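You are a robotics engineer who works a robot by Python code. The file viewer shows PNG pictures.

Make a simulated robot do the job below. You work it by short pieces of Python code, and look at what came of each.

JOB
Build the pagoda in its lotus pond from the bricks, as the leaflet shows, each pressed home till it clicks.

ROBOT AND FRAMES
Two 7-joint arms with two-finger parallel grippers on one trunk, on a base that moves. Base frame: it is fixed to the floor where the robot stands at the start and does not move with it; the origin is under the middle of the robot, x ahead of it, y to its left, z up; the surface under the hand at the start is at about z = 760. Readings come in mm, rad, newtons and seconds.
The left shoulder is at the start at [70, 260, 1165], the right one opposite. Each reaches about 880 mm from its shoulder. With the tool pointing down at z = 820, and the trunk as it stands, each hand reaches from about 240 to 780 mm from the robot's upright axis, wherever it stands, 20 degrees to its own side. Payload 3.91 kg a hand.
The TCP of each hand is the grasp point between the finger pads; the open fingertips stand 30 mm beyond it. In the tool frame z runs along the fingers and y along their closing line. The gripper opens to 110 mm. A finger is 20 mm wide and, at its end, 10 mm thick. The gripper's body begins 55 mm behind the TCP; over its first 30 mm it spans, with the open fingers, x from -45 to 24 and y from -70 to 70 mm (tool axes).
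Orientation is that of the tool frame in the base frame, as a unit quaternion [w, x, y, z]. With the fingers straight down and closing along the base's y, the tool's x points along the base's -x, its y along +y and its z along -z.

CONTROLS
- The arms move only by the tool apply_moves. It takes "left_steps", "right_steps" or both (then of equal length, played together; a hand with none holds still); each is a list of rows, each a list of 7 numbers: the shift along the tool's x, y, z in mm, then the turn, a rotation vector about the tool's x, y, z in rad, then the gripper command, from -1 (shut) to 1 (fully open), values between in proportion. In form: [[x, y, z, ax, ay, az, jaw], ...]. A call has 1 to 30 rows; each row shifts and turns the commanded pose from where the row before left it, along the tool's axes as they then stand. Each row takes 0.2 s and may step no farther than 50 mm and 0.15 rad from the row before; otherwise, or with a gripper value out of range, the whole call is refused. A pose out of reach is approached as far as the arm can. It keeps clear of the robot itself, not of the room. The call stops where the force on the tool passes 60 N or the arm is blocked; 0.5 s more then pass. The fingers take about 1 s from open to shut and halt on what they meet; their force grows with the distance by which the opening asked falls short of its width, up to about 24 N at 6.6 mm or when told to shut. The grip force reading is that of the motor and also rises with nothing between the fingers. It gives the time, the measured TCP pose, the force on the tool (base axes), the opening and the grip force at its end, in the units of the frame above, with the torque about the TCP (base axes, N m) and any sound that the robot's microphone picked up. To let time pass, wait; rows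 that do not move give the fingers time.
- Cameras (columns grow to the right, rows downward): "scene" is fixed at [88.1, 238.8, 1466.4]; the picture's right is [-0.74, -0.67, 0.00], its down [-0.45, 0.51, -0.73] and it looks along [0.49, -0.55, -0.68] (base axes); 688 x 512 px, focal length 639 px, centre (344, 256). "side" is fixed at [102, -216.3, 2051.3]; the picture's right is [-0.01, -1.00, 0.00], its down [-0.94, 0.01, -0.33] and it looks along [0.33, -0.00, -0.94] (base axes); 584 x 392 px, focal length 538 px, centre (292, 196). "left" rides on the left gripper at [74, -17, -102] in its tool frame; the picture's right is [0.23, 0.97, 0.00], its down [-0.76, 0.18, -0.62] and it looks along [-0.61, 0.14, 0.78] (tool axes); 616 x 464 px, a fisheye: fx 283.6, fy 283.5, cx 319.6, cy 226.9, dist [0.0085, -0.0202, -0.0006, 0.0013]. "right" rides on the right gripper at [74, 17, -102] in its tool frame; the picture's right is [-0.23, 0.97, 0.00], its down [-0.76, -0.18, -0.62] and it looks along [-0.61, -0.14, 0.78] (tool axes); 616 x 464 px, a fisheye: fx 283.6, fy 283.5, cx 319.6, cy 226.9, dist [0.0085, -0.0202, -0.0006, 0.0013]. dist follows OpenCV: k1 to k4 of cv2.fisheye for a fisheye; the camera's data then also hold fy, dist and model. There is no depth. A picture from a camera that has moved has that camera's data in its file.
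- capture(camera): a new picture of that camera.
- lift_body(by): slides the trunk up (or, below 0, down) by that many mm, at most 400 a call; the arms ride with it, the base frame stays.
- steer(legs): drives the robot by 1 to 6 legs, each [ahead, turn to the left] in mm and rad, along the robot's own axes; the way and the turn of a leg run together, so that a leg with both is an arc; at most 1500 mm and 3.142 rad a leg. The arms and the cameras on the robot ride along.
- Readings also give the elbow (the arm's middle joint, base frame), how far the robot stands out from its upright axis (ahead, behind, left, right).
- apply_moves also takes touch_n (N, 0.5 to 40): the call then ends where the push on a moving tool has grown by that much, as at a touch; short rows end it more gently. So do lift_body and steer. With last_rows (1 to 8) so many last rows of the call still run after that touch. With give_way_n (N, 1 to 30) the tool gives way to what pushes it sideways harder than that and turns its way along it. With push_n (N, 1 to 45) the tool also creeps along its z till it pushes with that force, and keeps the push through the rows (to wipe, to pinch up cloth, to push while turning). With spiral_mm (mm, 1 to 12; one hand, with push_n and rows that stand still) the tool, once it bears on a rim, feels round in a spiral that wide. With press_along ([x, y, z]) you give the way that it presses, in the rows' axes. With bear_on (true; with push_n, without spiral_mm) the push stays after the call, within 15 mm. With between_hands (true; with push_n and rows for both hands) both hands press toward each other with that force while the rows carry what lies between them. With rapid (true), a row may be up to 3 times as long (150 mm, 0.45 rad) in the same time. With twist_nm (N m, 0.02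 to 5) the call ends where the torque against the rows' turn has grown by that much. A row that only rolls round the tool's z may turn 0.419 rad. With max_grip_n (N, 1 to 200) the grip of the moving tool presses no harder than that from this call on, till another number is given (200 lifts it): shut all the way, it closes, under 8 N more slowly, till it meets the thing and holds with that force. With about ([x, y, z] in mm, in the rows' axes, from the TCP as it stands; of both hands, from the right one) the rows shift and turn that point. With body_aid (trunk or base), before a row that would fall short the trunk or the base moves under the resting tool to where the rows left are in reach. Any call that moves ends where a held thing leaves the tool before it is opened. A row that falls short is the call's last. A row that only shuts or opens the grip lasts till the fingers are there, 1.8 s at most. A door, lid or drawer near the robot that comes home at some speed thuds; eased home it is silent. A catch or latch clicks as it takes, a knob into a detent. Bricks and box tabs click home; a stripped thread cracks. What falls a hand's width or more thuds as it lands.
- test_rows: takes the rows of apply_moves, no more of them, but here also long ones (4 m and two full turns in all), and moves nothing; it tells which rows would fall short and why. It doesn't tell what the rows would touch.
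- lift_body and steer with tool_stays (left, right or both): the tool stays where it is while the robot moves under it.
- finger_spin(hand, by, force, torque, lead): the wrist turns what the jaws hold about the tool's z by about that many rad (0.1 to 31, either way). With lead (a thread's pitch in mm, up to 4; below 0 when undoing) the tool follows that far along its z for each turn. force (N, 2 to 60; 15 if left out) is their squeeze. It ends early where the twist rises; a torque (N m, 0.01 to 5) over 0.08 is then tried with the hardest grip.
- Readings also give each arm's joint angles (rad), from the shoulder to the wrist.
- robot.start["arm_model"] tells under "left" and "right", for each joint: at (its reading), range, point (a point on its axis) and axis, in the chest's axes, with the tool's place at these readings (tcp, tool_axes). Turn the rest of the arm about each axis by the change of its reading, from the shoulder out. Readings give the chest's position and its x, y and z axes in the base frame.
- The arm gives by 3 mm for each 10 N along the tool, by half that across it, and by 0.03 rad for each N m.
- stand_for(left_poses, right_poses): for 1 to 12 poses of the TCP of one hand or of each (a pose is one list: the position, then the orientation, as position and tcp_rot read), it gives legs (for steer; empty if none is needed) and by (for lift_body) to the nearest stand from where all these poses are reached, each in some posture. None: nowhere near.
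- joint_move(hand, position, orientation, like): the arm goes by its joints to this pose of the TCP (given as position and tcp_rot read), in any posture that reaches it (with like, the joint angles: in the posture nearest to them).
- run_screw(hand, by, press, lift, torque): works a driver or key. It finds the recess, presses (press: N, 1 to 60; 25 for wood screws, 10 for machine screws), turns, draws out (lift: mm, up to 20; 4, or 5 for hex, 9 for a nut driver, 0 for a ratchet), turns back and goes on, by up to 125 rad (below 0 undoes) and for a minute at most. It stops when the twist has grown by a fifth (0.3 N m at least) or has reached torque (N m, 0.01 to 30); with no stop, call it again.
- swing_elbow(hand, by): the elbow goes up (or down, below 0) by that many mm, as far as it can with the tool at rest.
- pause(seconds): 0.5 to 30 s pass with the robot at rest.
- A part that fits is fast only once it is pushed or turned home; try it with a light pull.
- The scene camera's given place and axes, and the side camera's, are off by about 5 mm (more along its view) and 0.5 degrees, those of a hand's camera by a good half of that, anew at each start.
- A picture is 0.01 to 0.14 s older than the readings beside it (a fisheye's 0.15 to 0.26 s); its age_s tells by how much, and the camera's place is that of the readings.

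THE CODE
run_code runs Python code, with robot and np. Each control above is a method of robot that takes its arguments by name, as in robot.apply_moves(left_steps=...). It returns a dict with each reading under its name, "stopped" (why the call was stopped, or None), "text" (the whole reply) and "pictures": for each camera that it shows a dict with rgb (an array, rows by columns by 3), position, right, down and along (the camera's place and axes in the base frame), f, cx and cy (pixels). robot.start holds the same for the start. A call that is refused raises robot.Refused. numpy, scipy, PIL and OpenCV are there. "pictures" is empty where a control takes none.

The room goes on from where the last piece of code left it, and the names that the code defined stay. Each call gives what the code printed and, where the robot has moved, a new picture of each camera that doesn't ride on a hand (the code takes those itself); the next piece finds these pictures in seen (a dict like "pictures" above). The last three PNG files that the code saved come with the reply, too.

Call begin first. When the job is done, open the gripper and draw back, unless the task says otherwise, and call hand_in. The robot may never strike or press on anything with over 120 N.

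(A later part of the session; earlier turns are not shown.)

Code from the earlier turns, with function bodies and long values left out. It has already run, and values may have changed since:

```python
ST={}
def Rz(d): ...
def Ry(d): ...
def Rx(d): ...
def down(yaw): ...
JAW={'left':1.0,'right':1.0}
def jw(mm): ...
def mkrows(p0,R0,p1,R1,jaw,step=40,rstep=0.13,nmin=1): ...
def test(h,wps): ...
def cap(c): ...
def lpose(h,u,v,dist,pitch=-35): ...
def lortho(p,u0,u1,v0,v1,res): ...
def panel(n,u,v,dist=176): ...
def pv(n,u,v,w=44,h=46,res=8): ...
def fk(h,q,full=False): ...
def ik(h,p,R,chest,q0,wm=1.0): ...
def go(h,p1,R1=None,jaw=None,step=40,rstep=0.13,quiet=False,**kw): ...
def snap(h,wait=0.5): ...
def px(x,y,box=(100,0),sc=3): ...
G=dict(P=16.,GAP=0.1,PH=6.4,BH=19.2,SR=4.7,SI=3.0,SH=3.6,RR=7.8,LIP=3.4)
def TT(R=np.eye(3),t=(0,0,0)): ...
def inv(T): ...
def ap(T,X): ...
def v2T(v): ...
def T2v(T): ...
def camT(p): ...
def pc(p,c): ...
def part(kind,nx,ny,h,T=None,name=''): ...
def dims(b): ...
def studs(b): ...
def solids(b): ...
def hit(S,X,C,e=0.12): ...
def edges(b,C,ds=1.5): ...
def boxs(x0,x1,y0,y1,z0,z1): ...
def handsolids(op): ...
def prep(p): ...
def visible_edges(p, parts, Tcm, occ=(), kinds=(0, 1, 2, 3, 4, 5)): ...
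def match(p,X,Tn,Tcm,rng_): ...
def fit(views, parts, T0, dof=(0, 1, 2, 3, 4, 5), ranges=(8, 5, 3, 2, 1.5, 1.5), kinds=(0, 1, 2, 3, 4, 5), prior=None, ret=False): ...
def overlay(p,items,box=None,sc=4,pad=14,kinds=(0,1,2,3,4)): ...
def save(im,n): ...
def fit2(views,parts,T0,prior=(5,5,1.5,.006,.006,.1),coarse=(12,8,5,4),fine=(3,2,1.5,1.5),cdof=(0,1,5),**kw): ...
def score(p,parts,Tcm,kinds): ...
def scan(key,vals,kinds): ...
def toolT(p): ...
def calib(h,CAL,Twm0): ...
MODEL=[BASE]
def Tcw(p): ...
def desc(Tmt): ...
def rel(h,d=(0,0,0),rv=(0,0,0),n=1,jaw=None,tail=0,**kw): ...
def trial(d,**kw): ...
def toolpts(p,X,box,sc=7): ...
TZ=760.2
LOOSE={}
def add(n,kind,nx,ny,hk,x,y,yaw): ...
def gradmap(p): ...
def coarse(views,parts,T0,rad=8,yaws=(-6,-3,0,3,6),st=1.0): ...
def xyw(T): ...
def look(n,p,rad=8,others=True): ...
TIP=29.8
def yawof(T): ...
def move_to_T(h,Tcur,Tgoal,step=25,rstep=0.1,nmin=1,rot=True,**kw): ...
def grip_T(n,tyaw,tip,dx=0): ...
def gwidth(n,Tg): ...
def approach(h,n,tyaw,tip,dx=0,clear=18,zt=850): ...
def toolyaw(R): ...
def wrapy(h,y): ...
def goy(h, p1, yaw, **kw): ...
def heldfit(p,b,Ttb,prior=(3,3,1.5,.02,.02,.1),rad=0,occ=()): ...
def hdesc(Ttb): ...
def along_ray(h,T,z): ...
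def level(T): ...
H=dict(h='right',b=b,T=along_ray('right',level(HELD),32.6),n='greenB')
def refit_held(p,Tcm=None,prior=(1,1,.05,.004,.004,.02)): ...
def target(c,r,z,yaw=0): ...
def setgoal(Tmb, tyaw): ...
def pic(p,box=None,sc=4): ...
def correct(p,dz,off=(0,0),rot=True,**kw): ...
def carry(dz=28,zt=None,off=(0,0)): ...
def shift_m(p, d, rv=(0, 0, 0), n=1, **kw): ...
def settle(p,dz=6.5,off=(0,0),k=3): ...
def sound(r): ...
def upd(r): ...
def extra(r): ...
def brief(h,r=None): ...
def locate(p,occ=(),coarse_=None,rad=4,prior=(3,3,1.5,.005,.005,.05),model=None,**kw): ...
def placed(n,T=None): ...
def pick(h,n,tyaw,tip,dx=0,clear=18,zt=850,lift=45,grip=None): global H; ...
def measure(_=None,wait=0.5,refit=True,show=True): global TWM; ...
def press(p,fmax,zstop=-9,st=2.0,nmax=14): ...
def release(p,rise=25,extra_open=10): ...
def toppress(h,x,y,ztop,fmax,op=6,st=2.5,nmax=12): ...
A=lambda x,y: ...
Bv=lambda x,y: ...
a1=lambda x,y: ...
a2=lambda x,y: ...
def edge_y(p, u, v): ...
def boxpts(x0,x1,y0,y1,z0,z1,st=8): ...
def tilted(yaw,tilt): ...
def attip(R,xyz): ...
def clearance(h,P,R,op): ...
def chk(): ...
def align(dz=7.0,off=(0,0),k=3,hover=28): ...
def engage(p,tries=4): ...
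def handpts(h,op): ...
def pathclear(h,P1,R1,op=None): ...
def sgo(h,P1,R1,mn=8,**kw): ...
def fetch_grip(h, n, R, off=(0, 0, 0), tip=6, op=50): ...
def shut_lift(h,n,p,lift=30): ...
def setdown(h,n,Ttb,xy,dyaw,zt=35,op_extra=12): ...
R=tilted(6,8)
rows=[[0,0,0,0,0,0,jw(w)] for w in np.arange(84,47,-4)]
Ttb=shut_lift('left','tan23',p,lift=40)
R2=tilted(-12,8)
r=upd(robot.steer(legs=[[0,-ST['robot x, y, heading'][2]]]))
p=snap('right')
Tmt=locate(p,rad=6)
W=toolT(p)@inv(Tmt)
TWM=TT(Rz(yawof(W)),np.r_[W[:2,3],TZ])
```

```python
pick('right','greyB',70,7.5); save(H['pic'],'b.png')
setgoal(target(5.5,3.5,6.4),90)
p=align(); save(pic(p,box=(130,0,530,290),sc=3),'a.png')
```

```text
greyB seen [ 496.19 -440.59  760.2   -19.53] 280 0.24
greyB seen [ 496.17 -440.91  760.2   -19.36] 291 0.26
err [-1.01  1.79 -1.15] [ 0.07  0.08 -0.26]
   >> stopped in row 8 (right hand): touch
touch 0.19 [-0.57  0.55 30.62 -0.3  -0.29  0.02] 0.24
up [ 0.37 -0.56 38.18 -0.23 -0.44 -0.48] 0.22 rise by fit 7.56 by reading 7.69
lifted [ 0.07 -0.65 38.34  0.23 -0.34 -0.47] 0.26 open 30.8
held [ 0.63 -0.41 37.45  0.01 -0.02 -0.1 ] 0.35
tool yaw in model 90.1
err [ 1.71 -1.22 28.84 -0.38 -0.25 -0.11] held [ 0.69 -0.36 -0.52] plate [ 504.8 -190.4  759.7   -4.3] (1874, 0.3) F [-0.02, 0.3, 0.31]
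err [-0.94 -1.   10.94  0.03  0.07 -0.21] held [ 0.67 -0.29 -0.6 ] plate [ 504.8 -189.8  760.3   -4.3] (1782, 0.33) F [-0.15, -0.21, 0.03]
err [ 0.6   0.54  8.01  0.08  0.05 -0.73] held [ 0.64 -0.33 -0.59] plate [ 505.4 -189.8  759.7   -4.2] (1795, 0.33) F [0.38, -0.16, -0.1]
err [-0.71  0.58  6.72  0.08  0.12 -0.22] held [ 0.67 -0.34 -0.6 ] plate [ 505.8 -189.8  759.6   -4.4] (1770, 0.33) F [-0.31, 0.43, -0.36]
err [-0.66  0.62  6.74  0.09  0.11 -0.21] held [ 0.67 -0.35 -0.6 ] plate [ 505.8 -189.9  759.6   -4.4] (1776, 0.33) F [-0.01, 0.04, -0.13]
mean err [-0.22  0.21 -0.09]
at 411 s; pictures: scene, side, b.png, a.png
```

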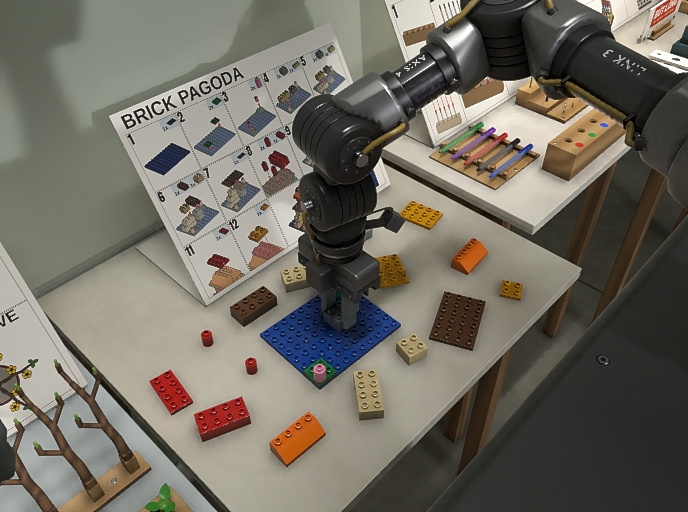

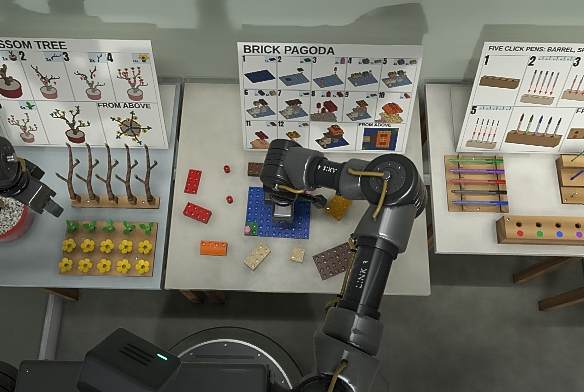

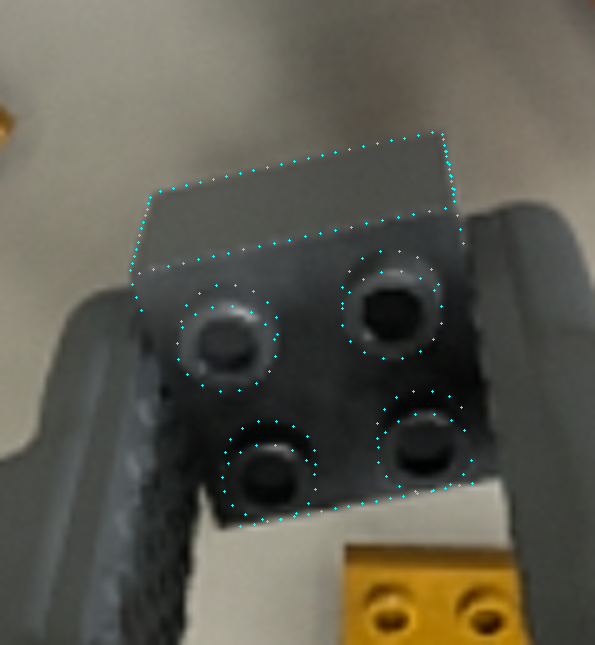

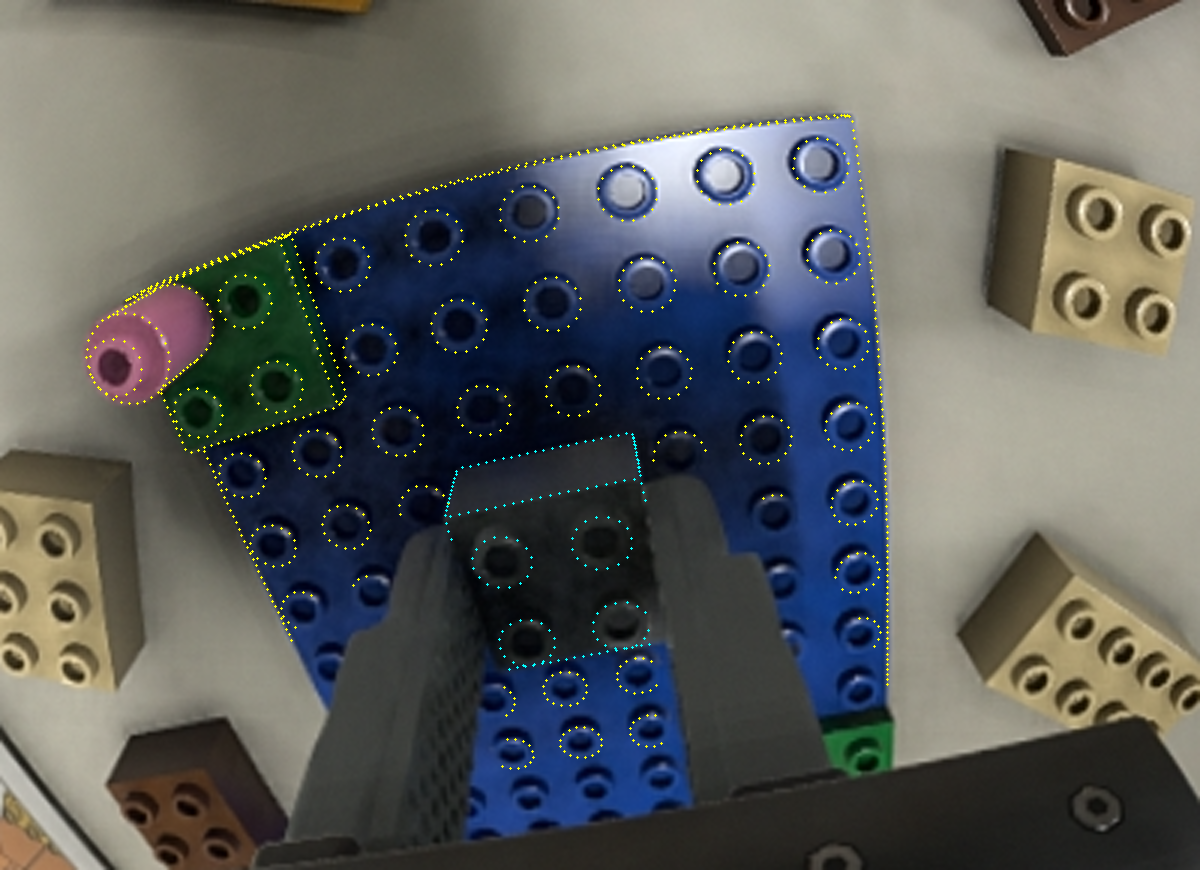

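```python
def seat(p,fmax,st=2.0,rise=40,after=1,eo=10):
    p=engage(p); p=press(p,fmax,st=st)
    if not p['click']: print('NO CLICK'); return p,False
    if after: p=press(p,0,st=1.5,nmax=after)
    release(p,rise=rise,extra_open=eo); placed(H['n']); return p,True
p,ok=seat(p,24)
if ok:
    pick('right','tan24',138,7.5); save(H['pic'],'b.png')
    setgoal(target(1.5,3.5,6.4),90)
    p=align(); save(pic(p,box=(130,0,530,290),sc=3),'a.png')
```

```text
>> stopped in row 5 (right hand): touch
err [ 0.16  0.04  3.47  0.1   0.11 -0.37] held [ 0.66 -0.32 -0.63] plate [ 503.8 -189.8  759.7   -4.2] (1769, 0.34) F [-0.36, 0.23, -0.02]
err [ 0.15  0.05  3.09  0.15  0.13 -0.46] held [ 0.65 -0.31 -0.57] plate [ 504.7 -190.1  760.3   -4.1] (1733, 0.34) F [-0.39, 0.57, 2.16]
err [ 0.13  0.06  2.72  0.11  0.06 -0.48] held [ 0.66 -0.3  -0.56] plate [ 504.8 -190.1  760.3   -4.1] (1756, 0.32) F [-0.61, -0.48, 7.28]
err [ 0.18  0.06  2.56  0.16  0.16 -0.45] held [ 0.66 -0.32 -0.56] plate [ 504.7 -190.4  760.8   -4. ] (1724, 0.32) F [-2.02, 0.56, 9.48]
   **  heard: click
err [ 0.15  0.09 -0.13  0.07  0.02 -0.53] held [ 0.65 -0.33 -0.59] plate [ 505.  -189.2  759.9   -4. ] (1738, 0.33) F [-0.37, -0.73, 9.68]
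err [ 0.15  0.08 -0.25 -0.02 -0.03 -0.57] held [ 0.65 -0.32 -0.63] plate [ 504.9 -189.2  759.9   -4. ] (1709, 0.33) F [-0.83, -0.4, 12.18]
tan24 seen [ 391.2  -138.91  760.2    48.35] 454 0.24
tan24 seen [ 391.1  -138.02  760.2    48.17] 458 0.37
err [ 1.63 -0.33 -0.01] [-0.    0.25  0.33]
   >> stopped in row 9 (right hand): touch
touch -0.32 [ 0.61  0.36 29.75  0.19 -0.2   0.19] 0.29
up [-0.03 -0.12 35.84  0.16 -0.21  0.31] 0.27 rise by fit 6.09 by reading 6.03
lifted [-0.3  -0.58 36.1   0.51 -0.37 -0.04] 0.2 open 30.6
held [-0.28 -0.48 36.26  0.08 -0.13 -0.03] 0.23
tool yaw in model 90.0
err [-0.73  1.67 30.29  0.27 -0.07 -0.4 ] held [-0.2  -0.34 -0.25] plate [ 505.4 -189.8  760.3   -4. ] (2262, 0.25) F [0.12, -0.39, -0.15]
err [ 0.17 -0.76 11.13 -0.51  0.01  0.02] held [-0.18 -0.36 -0.32] plate [ 506.  -190.3  760.4   -4. ] (2162, 0.24) F [0.02, 0.04, -0.26]
err [-0.48  0.33  8.11  0.27  0.06 -0.46] held [-0.21 -0.35 -0.31] plate [ 505.6 -190.9  760.6   -4. ] (2144, 0.24) F [0.2, -0.38, 0.02]
err [-0.33  0.25  6.92  0.28  0.08  0.06] held [-0.2  -0.36 -0.3 ] plate [ 504.9 -189.6  760.    -4. ] (2130, 0.23) F [-0.04, 0.3, 0.01]
err [ 0.29 -0.3   7.58 -0.45  0.09  0.03] held [-0.19 -0.36 -0.32] plate [ 505.2 -190.3  760.5   -3.9] (2117, 0.25) F [-0.12, -0.29, -0.08]
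mean err [ 0.1  -0.1   0.19]
at 446 s; pictures: scene, side, b.png, a.png
```

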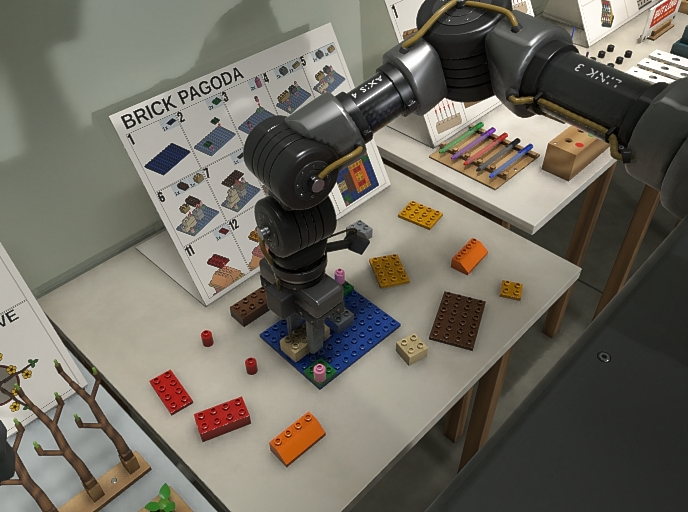

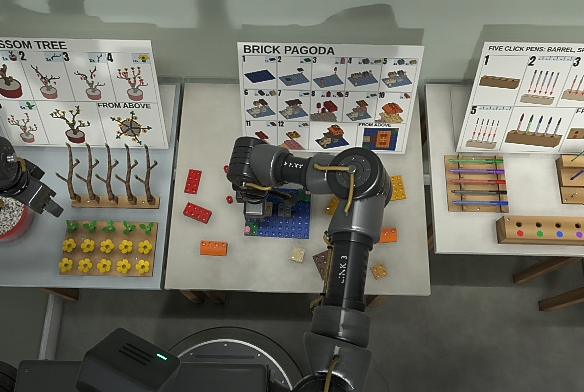

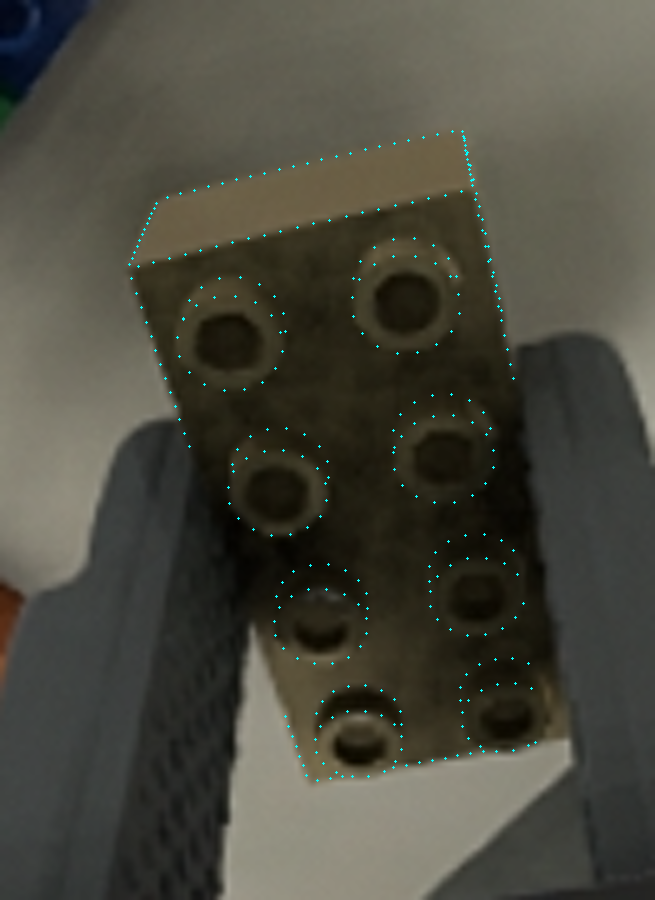

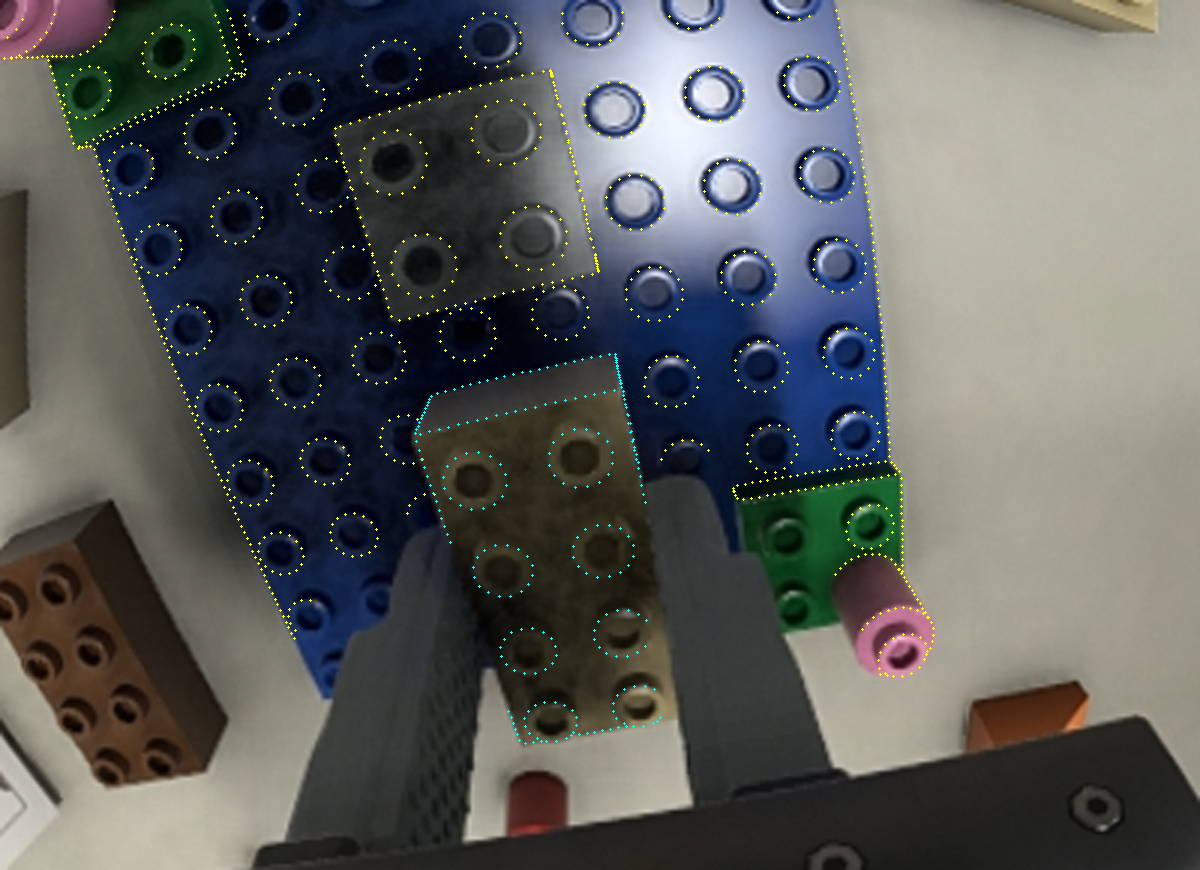

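```python
p,ok=seat(p,36,st=2.5,eo=8); print(ok)
save(pic(p,box=(130,0,530,290),sc=3),'a.png')
```

```text
>> stopped in row 6 (right hand): touch
err [ 0.06  0.31  2.68 -0.38  0.07 -0.33] held [-0.18 -0.36 -0.31] plate [ 505.8 -190.2  760.6   -3.6] (2097, 0.23) F [-0.42, 0.17, 0.4]
err [ 0.06  0.31  2.61 -0.41  0.02 -0.34] held [-0.18 -0.37 -0.29] plate [ 505.7 -190.3  760.6   -3.6] (2090, 0.24) F [-0.65, -0.83, 5.36]
err [ 0.07  0.34  2.44 -0.43 -0.06 -0.36] held [-0.19 -0.37 -0.3 ] plate [ 505.7 -190.3  760.6   -3.6] (2093, 0.24) F [-0.76, -1.13, 9.62]
err [ 0.07  0.35  2.22 -0.44 -0.13 -0.38] held [-0.2  -0.37 -0.32] plate [ 505.5 -190.7  760.9   -3.6] (2098, 0.24) F [-1.46, -2.12, 16.43]
err [ 0.08  0.33  2.03 -0.47 -0.15 -0.39] held [-0.18 -0.36 -0.33] plate [ 504.8 -190.9  760.7   -3.6] (2117, 0.24) F [-1.57, -2.49, 20.76]
err [ 0.07  0.31 -0.37 -0.51 -0.11 -0.36] held [-0.19 -0.36 -0.33] plate [ 504.6 -190.6  760.4   -3.6] (2060, 0.24) F [-1.97, -2.49, 20.03]
   **  heard: click
err [ 0.09  0.33 -0.67 -0.34 -0.22 -0.33] held [-0.2  -0.37 -0.3 ] plate [ 504.9 -190.6  761.1   -3.6] (2059, 0.24) F [-0.71, -2.25, 24.29]
err [ 0.09  0.33 -0.75 -0.22 -0.23 -0.36] held [-0.2  -0.36 -0.33] plate [ 504.9 -190.6  761.2   -3.6] (2071, 0.25) F [-0.82, -2.52, 26.48]
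True
at 461 s; pictures: scene, side, a.png
```

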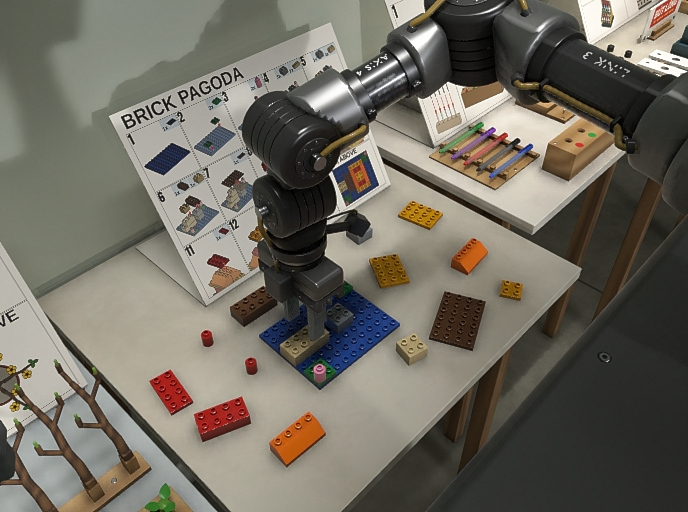

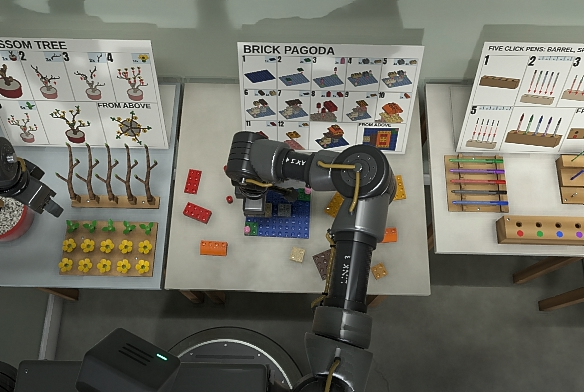

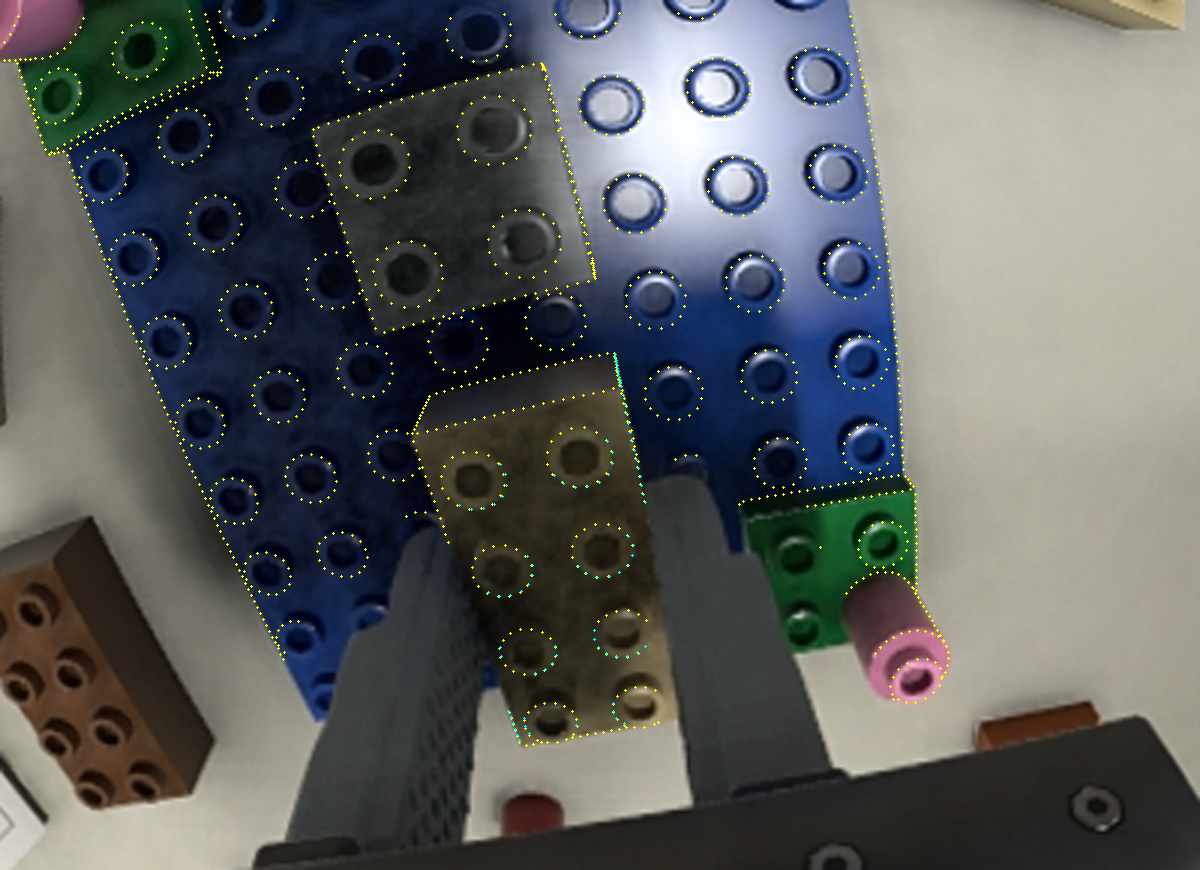

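```python
def top_(): return max(b['T'][2,3]+G[b['hk']]+4.5 for b in MODEL)
def modelclear(h,P,R,op,skip=0):
    X=ap(inv(TWM),handpts(h,op)@R.T+P); m=999
    for b in MODEL[1:]:
        a,c,hh=dims(b); Y=ap(inv(b['T']),X); d=np.stack([np.abs(Y[:,0])-a,np.abs(Y[:,1])-c,np.abs(Y[:,2]-(hh+4.4)/2)-(hh+4.4)/2],1).clip(0)
        m=min(m,np.linalg.norm(d,axis=1).min())
    return round(float(m),1)
def pk(n,tyaw,tip,dx=0,clear=18):
    h='right'; Tg=grip_T(n,tyaw,0,dx); op=gwidth(n,Tg)+clear
    c=clearance(h,Tg[:3,3],Tg[:3,:3],op); c['model']=modelclear(h,Tg[:3,3],Tg[:3,:3],op); print(n,'clear',c); assert min(c.values())>7
    zt=max(850,TZ+top_()+TIP+22)
    return pick(h,n,tyaw,tip,dx,clear,zt=zt)
def shot(n='a.png'):
    p=snap('right'); locate(p); save(overlay(p,[(MODEL,p['Tcm'],(255,255,0))],box=(130,0,530,290),sc=3,kinds=(0,1,2,3)),n); print(p['inf']); return p
pk('greyA',83,7.5)
setgoal(target(5.5,3.5,25.6),90)
p=align(); save(pic(p,box=(130,0,530,290),sc=3),'a.png')
p,ok=seat(p,24); print(ok)
```

```text
greyA clear {'leaf1': 14, 'leaf2': 424, 'wall': 208, 'twig': 417, 'model': 75.9}
greyA seen [ 610.25 -374.98  760.2    -7.07] 269 0.25
greyA seen [ 610.48 -376.24  760.2    -7.13] 282 0.34
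err [-1.24 -0.23  0.08] [ 0.14 -0.04 -0.19]
   >> stopped in row 12 (right hand): touch
touch 0.5 [-1.95 -1.71 31.02 -0.32 -0.02  0.13] 0.26
up [-1.8   0.09 37.81 -0.25 -0.13 -0.36] 0.22 rise by fit 6.79 by reading 7.87
lifted [-2.06 -0.56 37.78  0.11  0.19  0.01] 0.23 open 30.5
held [-1.78 -0.44 37.2   0.01  0.01  0.17] 0.22
tool yaw in model 89.8
err [-2.49 -0.88 28.11 -0.1   0.42 -0.25] held [-1.71 -0.36 -0.07] plate [ 505.5 -188.9  759.4   -3.6] (2039, 0.32) F [0.0, 0.23, 0.14]
err [ 0.64 -0.56  9.21 -0.08 -0.26  0.52] held [-1.74 -0.5   0.18] plate [ 505.8 -189.4  759.9   -3.5] (1936, 0.33) F [0.11, 0.18, -0.43]
err [ 0.45 -0.41  7.71  0.01  0.16 -0.51] held [-1.7  -0.36 -0.17] plate [ 505.4 -190.1  760.4   -3.6] (1912, 0.32) F [-0.01, -0.48, -0.15]
err [-0.75 -0.34  7.57 -0.07  0.12 -0.03] held [-1.72 -0.43 -0.16] plate [ 505.7 -189.2  760.6   -3.6] (1945, 0.32) F [0.1, 0.41, -0.38]
err [-0.94  0.81  6.84 -0.1   0.09  0.04] held [-1.72 -0.43 -0.08] plate [ 506.1 -189.   759.8   -3.6] (1959, 0.31) F [0.05, 0.19, -0.47]
mean err [-0.31  0.27 -0.05]
   >> stopped in row 5 (right hand): touch
err [-0.29  1.8   3.95 -0.04  0.14 -0.  ] held [-1.71 -0.43 -0.15] plate [ 505.7 -190.3  760.    -3.6] (1946, 0.34) F [-0.14, 0.06, 0.5]
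err [ 0.02  0.48  3.68 -0.03  0.09  0.01] held [-1.74 -0.43 -0.15] plate [ 506.5 -189.5  760.1   -3.6] (1901, 0.31) F [0.0, 0.21, 0.19]
err [ 0.38  0.24  3.18  0.02  0.01 -0.25] held [-1.77 -0.45 -0.15] plate [ 505.8 -189.2  760.1   -3.4] (1907, 0.32) F [0.59, 0.26, 1.88]
err [ 0.41  0.27  2.77 -0.05  0.01 -0.33] held [-1.77 -0.46 -0.18] plate [ 505.8 -189.2  760.2   -3.4] (1892, 0.31) F [0.1, -0.45, 4.8]
err [ 0.31  0.34  2.4  -0.12  0.01 -0.33] held [-1.8  -0.36 -0.22] plate [ 505.1 -189.4  759.8   -3.4] (1914, 0.3) F [-1.04, -1.79, 9.86]
err [ 0.08  0.52  0.83 -0.25  0.12 -0.38] held [-1.96 -0.19 -0.25] plate [ 504.8 -188.7  760.4   -3.3] (1896, 0.32) F [-0.42, -3.38, 9.76]
   **  heard: click
err [ 0.25  0.43 -0.37 -0.31 -0.02 -0.23] held [-1.85 -0.38 -0.08] plate [ 504.7 -188.9  759.6   -3.3] (1889, 0.31) F [-0.7, -3.82, 12.07]
err [ 0.16  0.44 -0.39 -0.24 -0.01 -0.33] held [-1.85 -0.28 -0.2 ] plate [ 504.7 -188.9  759.6   -3.3] (1883, 0.31) F [-2.26, -3.5, 14.23]
True
at 498 s; pictures: scene, side, a.png
```

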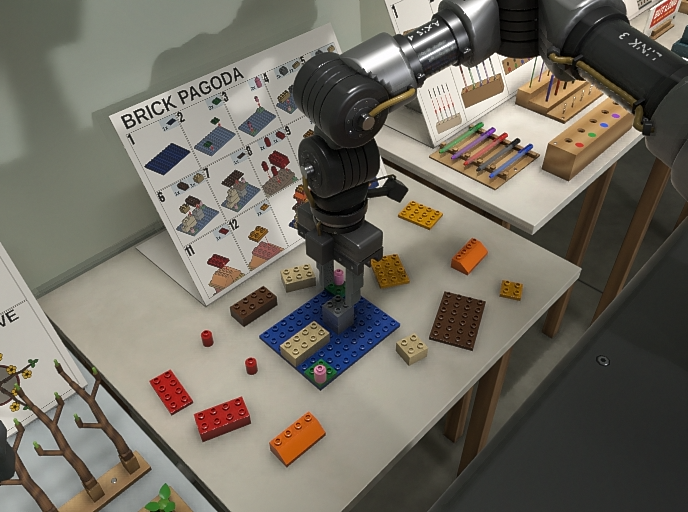

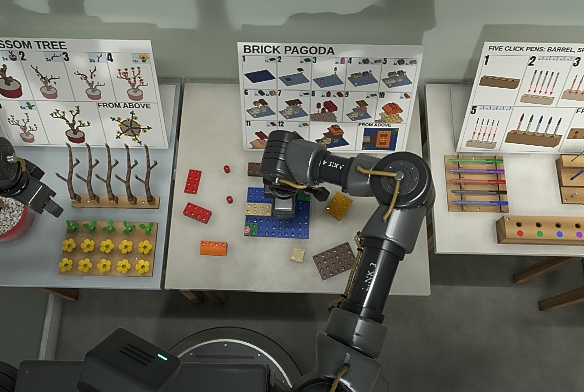

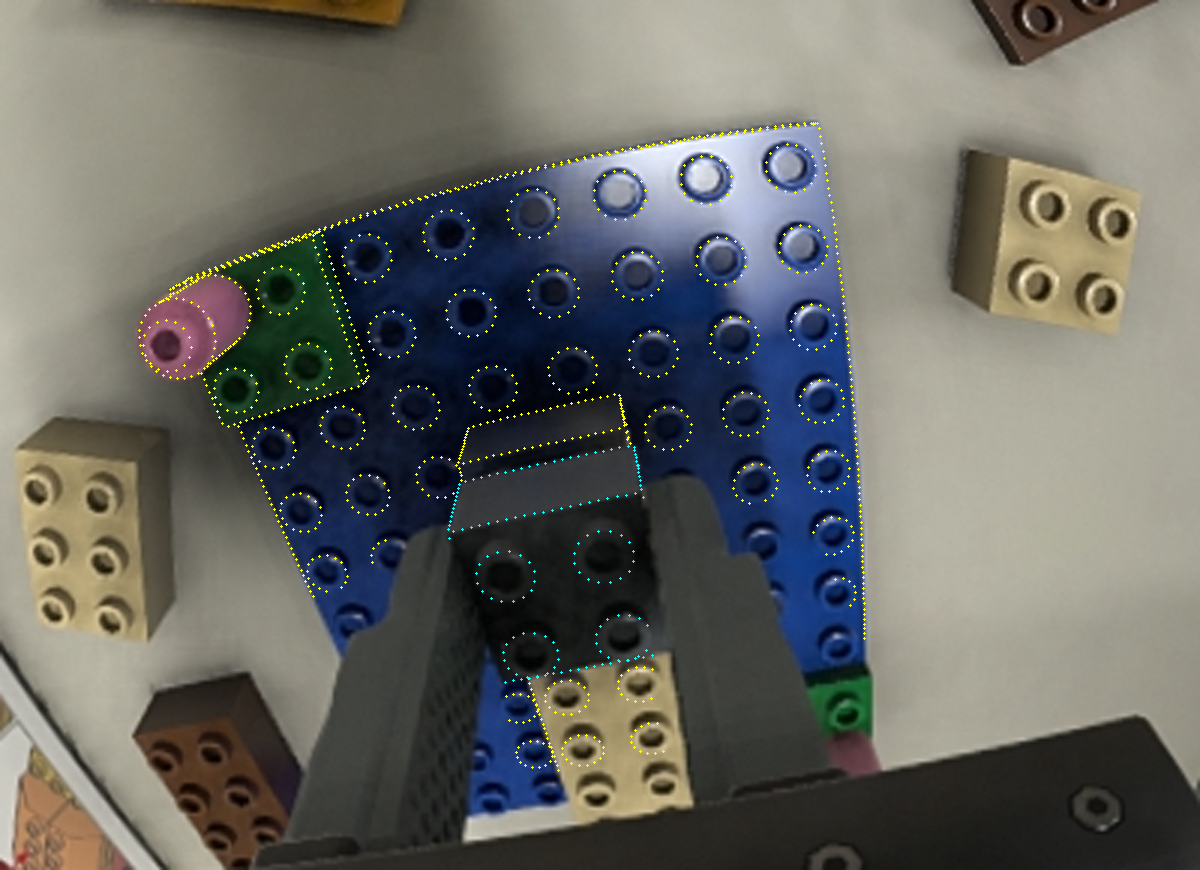

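```python
pk('tan23',61,6.5,clear=16)
setgoal(target(2,3.5,25.6),90)
p=align(); save(pic(p,box=(130,0,530,290),sc=3),'a.png')
p,ok=seat(p,30,st=2.5); print(ok)
```

```text
tan23 clear {'leaf1': 19, 'leaf2': 282, 'wall': 206, 'twig': 270, 'model': 19.3}
tan23 seen [ 611.39 -230.16  760.2   -29.17] 351 0.22
tan23 seen [ 610.69 -229.87  760.2   -29.18] 340 0.25
err [-1.34  2.57 -1.24] [ 0.12 -0.16 -0.04]
   >> stopped in row 8 (right hand): touch
touch -0.54 [ 0.64  0.42 29.42  0.13 -0.13 -0.2 ] 0.25
up [ 1.14 -1.02 35.19  0.2  -0.09 -0.4 ] 0.31 rise by fit 5.77 by reading 5.29
lifted [-0.18 -0.44 35.69  0.39  0.1  -0.49] 0.24 open 30.6
held [-0.17 -0.33 35.64  0.04  0.02 -0.4 ] 0.25
tool yaw in model 90.4
err [-0.1   1.5  28.53  0.09 -0.31  0.08] held [-0.09 -0.33 -0.47] plate [ 505.1 -188.8  761.    -3.4] (2638, 0.26) F [0.2, -0.19, -0.26]
err [ 0.04 -0.42 11.89  0.03  0.18 -0.23] held [-0.08 -0.21 -0.59] plate [ 504.8 -189.1  760.2   -3.3] (2508, 0.27) F [-0.31, -0.17, 0.08]
err [-1.77 -0.05  7.63 -0.    0.01 -0.21] held [-0.09 -0.27 -0.55] plate [ 504.5 -189.2  760.7   -3.3] (2431, 0.26) F [0.31, -0.23, -0.24]
err [ 0.29  0.09  6.63  0.07  0.09 -0.28] held [-0.1  -0.2  -0.63] plate [ 505.1 -188.7  759.9   -3.4] (2426, 0.26) F [0.18, -0.02, 0.0]
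err [0.61 0.24 7.07 0.05 0.1  0.37] held [-0.09 -0.27 -0.51] plate [ 504.3 -188.7  760.8   -3.3] (2429, 0.25) F [0.35, 0.31, -0.24]
mean err [0.2  0.08 0.02]
   >> stopped in row 7 (right hand): touch
err [-0.05  0.34  3.    0.04  0.22 -0.1 ] held [-0.15 -0.25 -0.56] plate [ 505.7 -189.7  760.2   -2.9] (2428, 0.26) F [-0.03, 0.11, 0.48]
err [-0.14  0.4   2.87 -0.03 -0.11 -0.2 ] held [-0.15 -0.25 -0.58] plate [ 505.7 -189.6  760.4   -2.9] (2437, 0.26) F [1.62, -0.84, 5.09]
err [-0.09  0.36  2.75  0.    0.09 -0.19] held [-0.16 -0.21 -0.61] plate [ 505.9 -189.4  760.6   -2.9] (2392, 0.26) F [-0.71, -1.14, 8.99]
err [-0.11  0.4   2.43  0.   -0.   -0.18] held [-0.17 -0.22 -0.6 ] plate [ 505.9 -189.4  760.7   -2.9] (2426, 0.27) F [-0.98, -1.6, 13.5]
err [-0.08  0.34  0.01  0.05 -0.16 -0.25] held [-0.1  -0.28 -0.67] plate [ 505.  -189.2  760.2   -2.9] (2418, 0.26) F [0.76, -1.0, 14.02]
   **  heard: click
err [-0.08  0.36 -0.29 -0.09 -0.16 -0.25] held [-0.11 -0.28 -0.65] plate [ 504.9 -189.2  760.6   -2.9] (2386, 0.25) F [2.06, -1.85, 15.6]
err [-0.06  0.37 -0.34 -0.1  -0.12 -0.28] held [-0.12 -0.29 -0.67] plate [ 504.8 -189.2  760.6   -2.8] (2369, 0.25) F [2.16, -0.19, 20.04]
True
at 533 s; pictures: scene, side, a.png
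```

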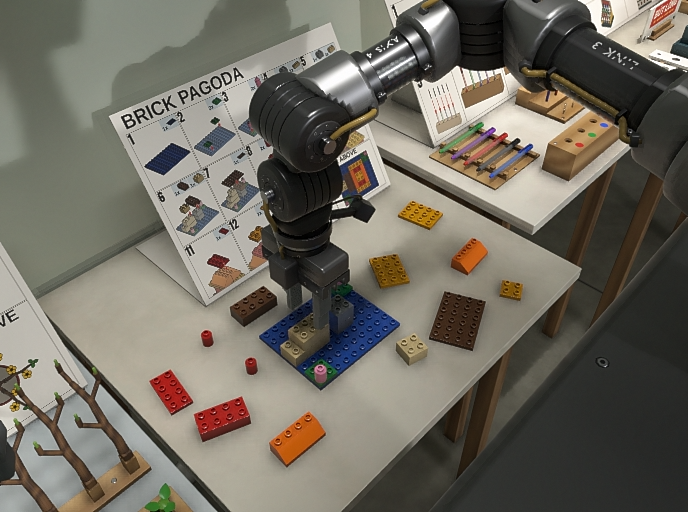

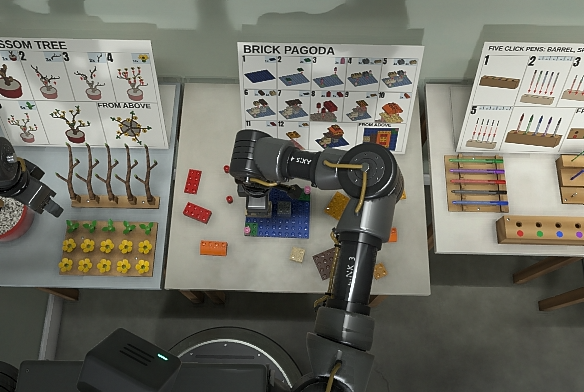

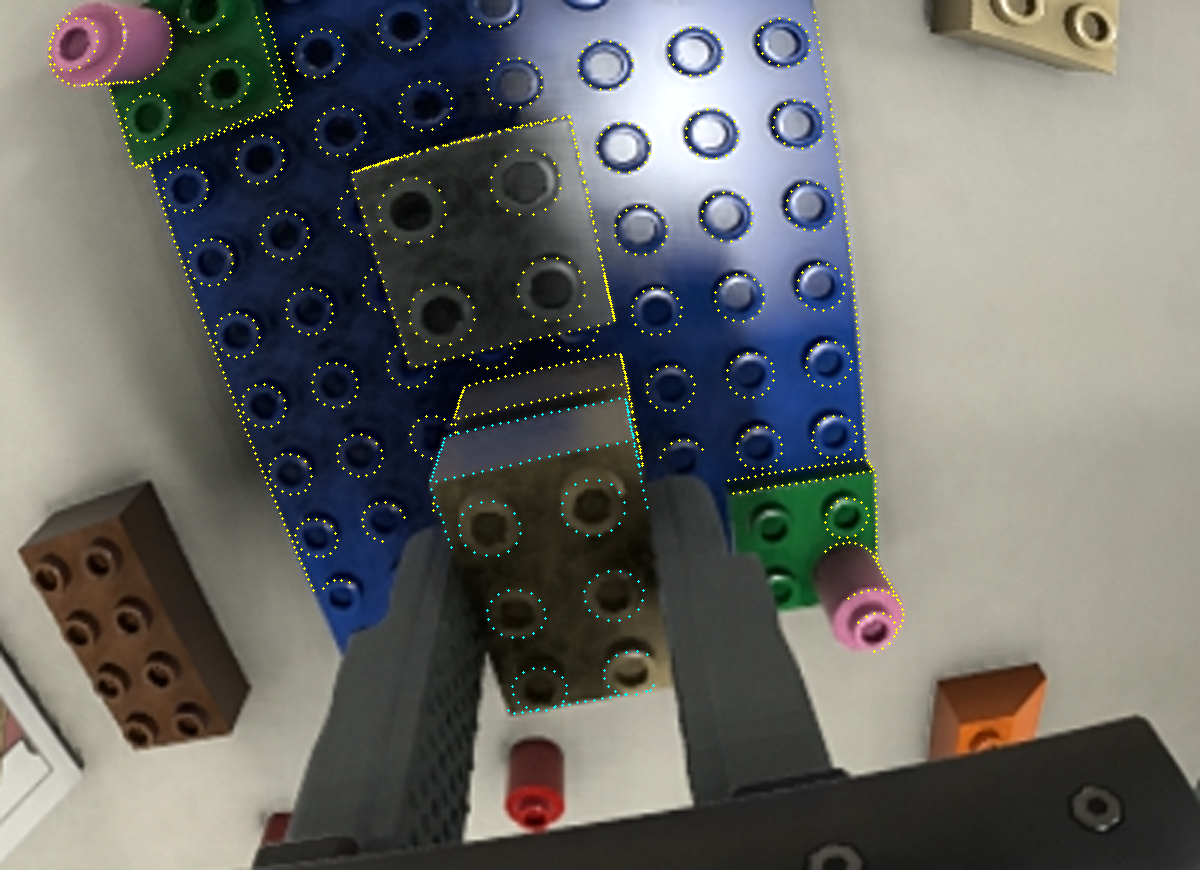

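```python
pk('brown24',-4,6.0,clear=16); save(H['pic'],'b.png')
setgoal(target(5.5,3.5,44.8),90)
p=align(); save(pic(p,box=(130,0,530,290),sc=3),'a.png')
```

```text
brown24 clear {'leaf1': 37, 'leaf2': 181, 'wall': 204, 'twig': 174, 'model': 53.0}
brown24 seen [ 617.96 -145.    760.2   -93.88] 450 0.25
brown24 seen [ 617.53 -145.3   760.2   -93.69] 432 0.37
err [-0.59 -0.8  -3.02] [ 0.14 -0.13 -0.12]
   >> stopped in row 7 (right hand): touch
touch -0.54 [ 0.32  1.04 30.24  0.13 -0.37 -0.12] 0.26
up [-0.65 -0.24 35.95  0.2  -0.54 -0.17] 0.26 rise by fit 5.71 by reading 5.94
lifted [-0.48 -0.45 35.98  0.23 -0.36 -0.23] 0.24 open 62.4
held [-0.24 -0.36 35.71  0.   -0.05 -0.02] 0.25
tool yaw in model 90.0
err [ 1.08 -1.71 27.95 -0.18 -0.09  0.14] held [-0.26 -0.35 -0.12] plate [ 505.1 -189.3  759.6   -2.9] (2382, 0.34) F [-0.03, -0.62, -0.15]
err [ 0.68  0.75 10.56 -0.13 -0.03  0.02] held [-0.27 -0.33 -0.22] plate [ 505.5 -189.8  759.7   -2.9] (2307, 0.32) F [0.26, -0.22, 0.05]
err [-0.84  0.78  9.09 -0.15  0.13 -0.38] held [-0.26 -0.29 -0.17] plate [ 505.7 -189.2  760.    -2.9] (2307, 0.33) F [0.2, -0.13, 0.06]
err [-0.33 -0.65  5.9   0.23 -0.29  0.11] held [-0.23 -0.3  -0.16] plate [ 505.  -189.5  759.7   -2.9] (2286, 0.34) F [-0.59, 0.21, -0.36]
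err [-0.18 -0.5   6.86  0.22  0.46  0.08] held [-0.22 -0.28 -0.17] plate [ 505.7 -188.6  760.    -3. ] (2307, 0.35) F [0.4, 0.13, 0.13]
mean err [-0.06 -0.17 -0.05]
at 555 s; pictures: scene, side, b.png, a.png
```

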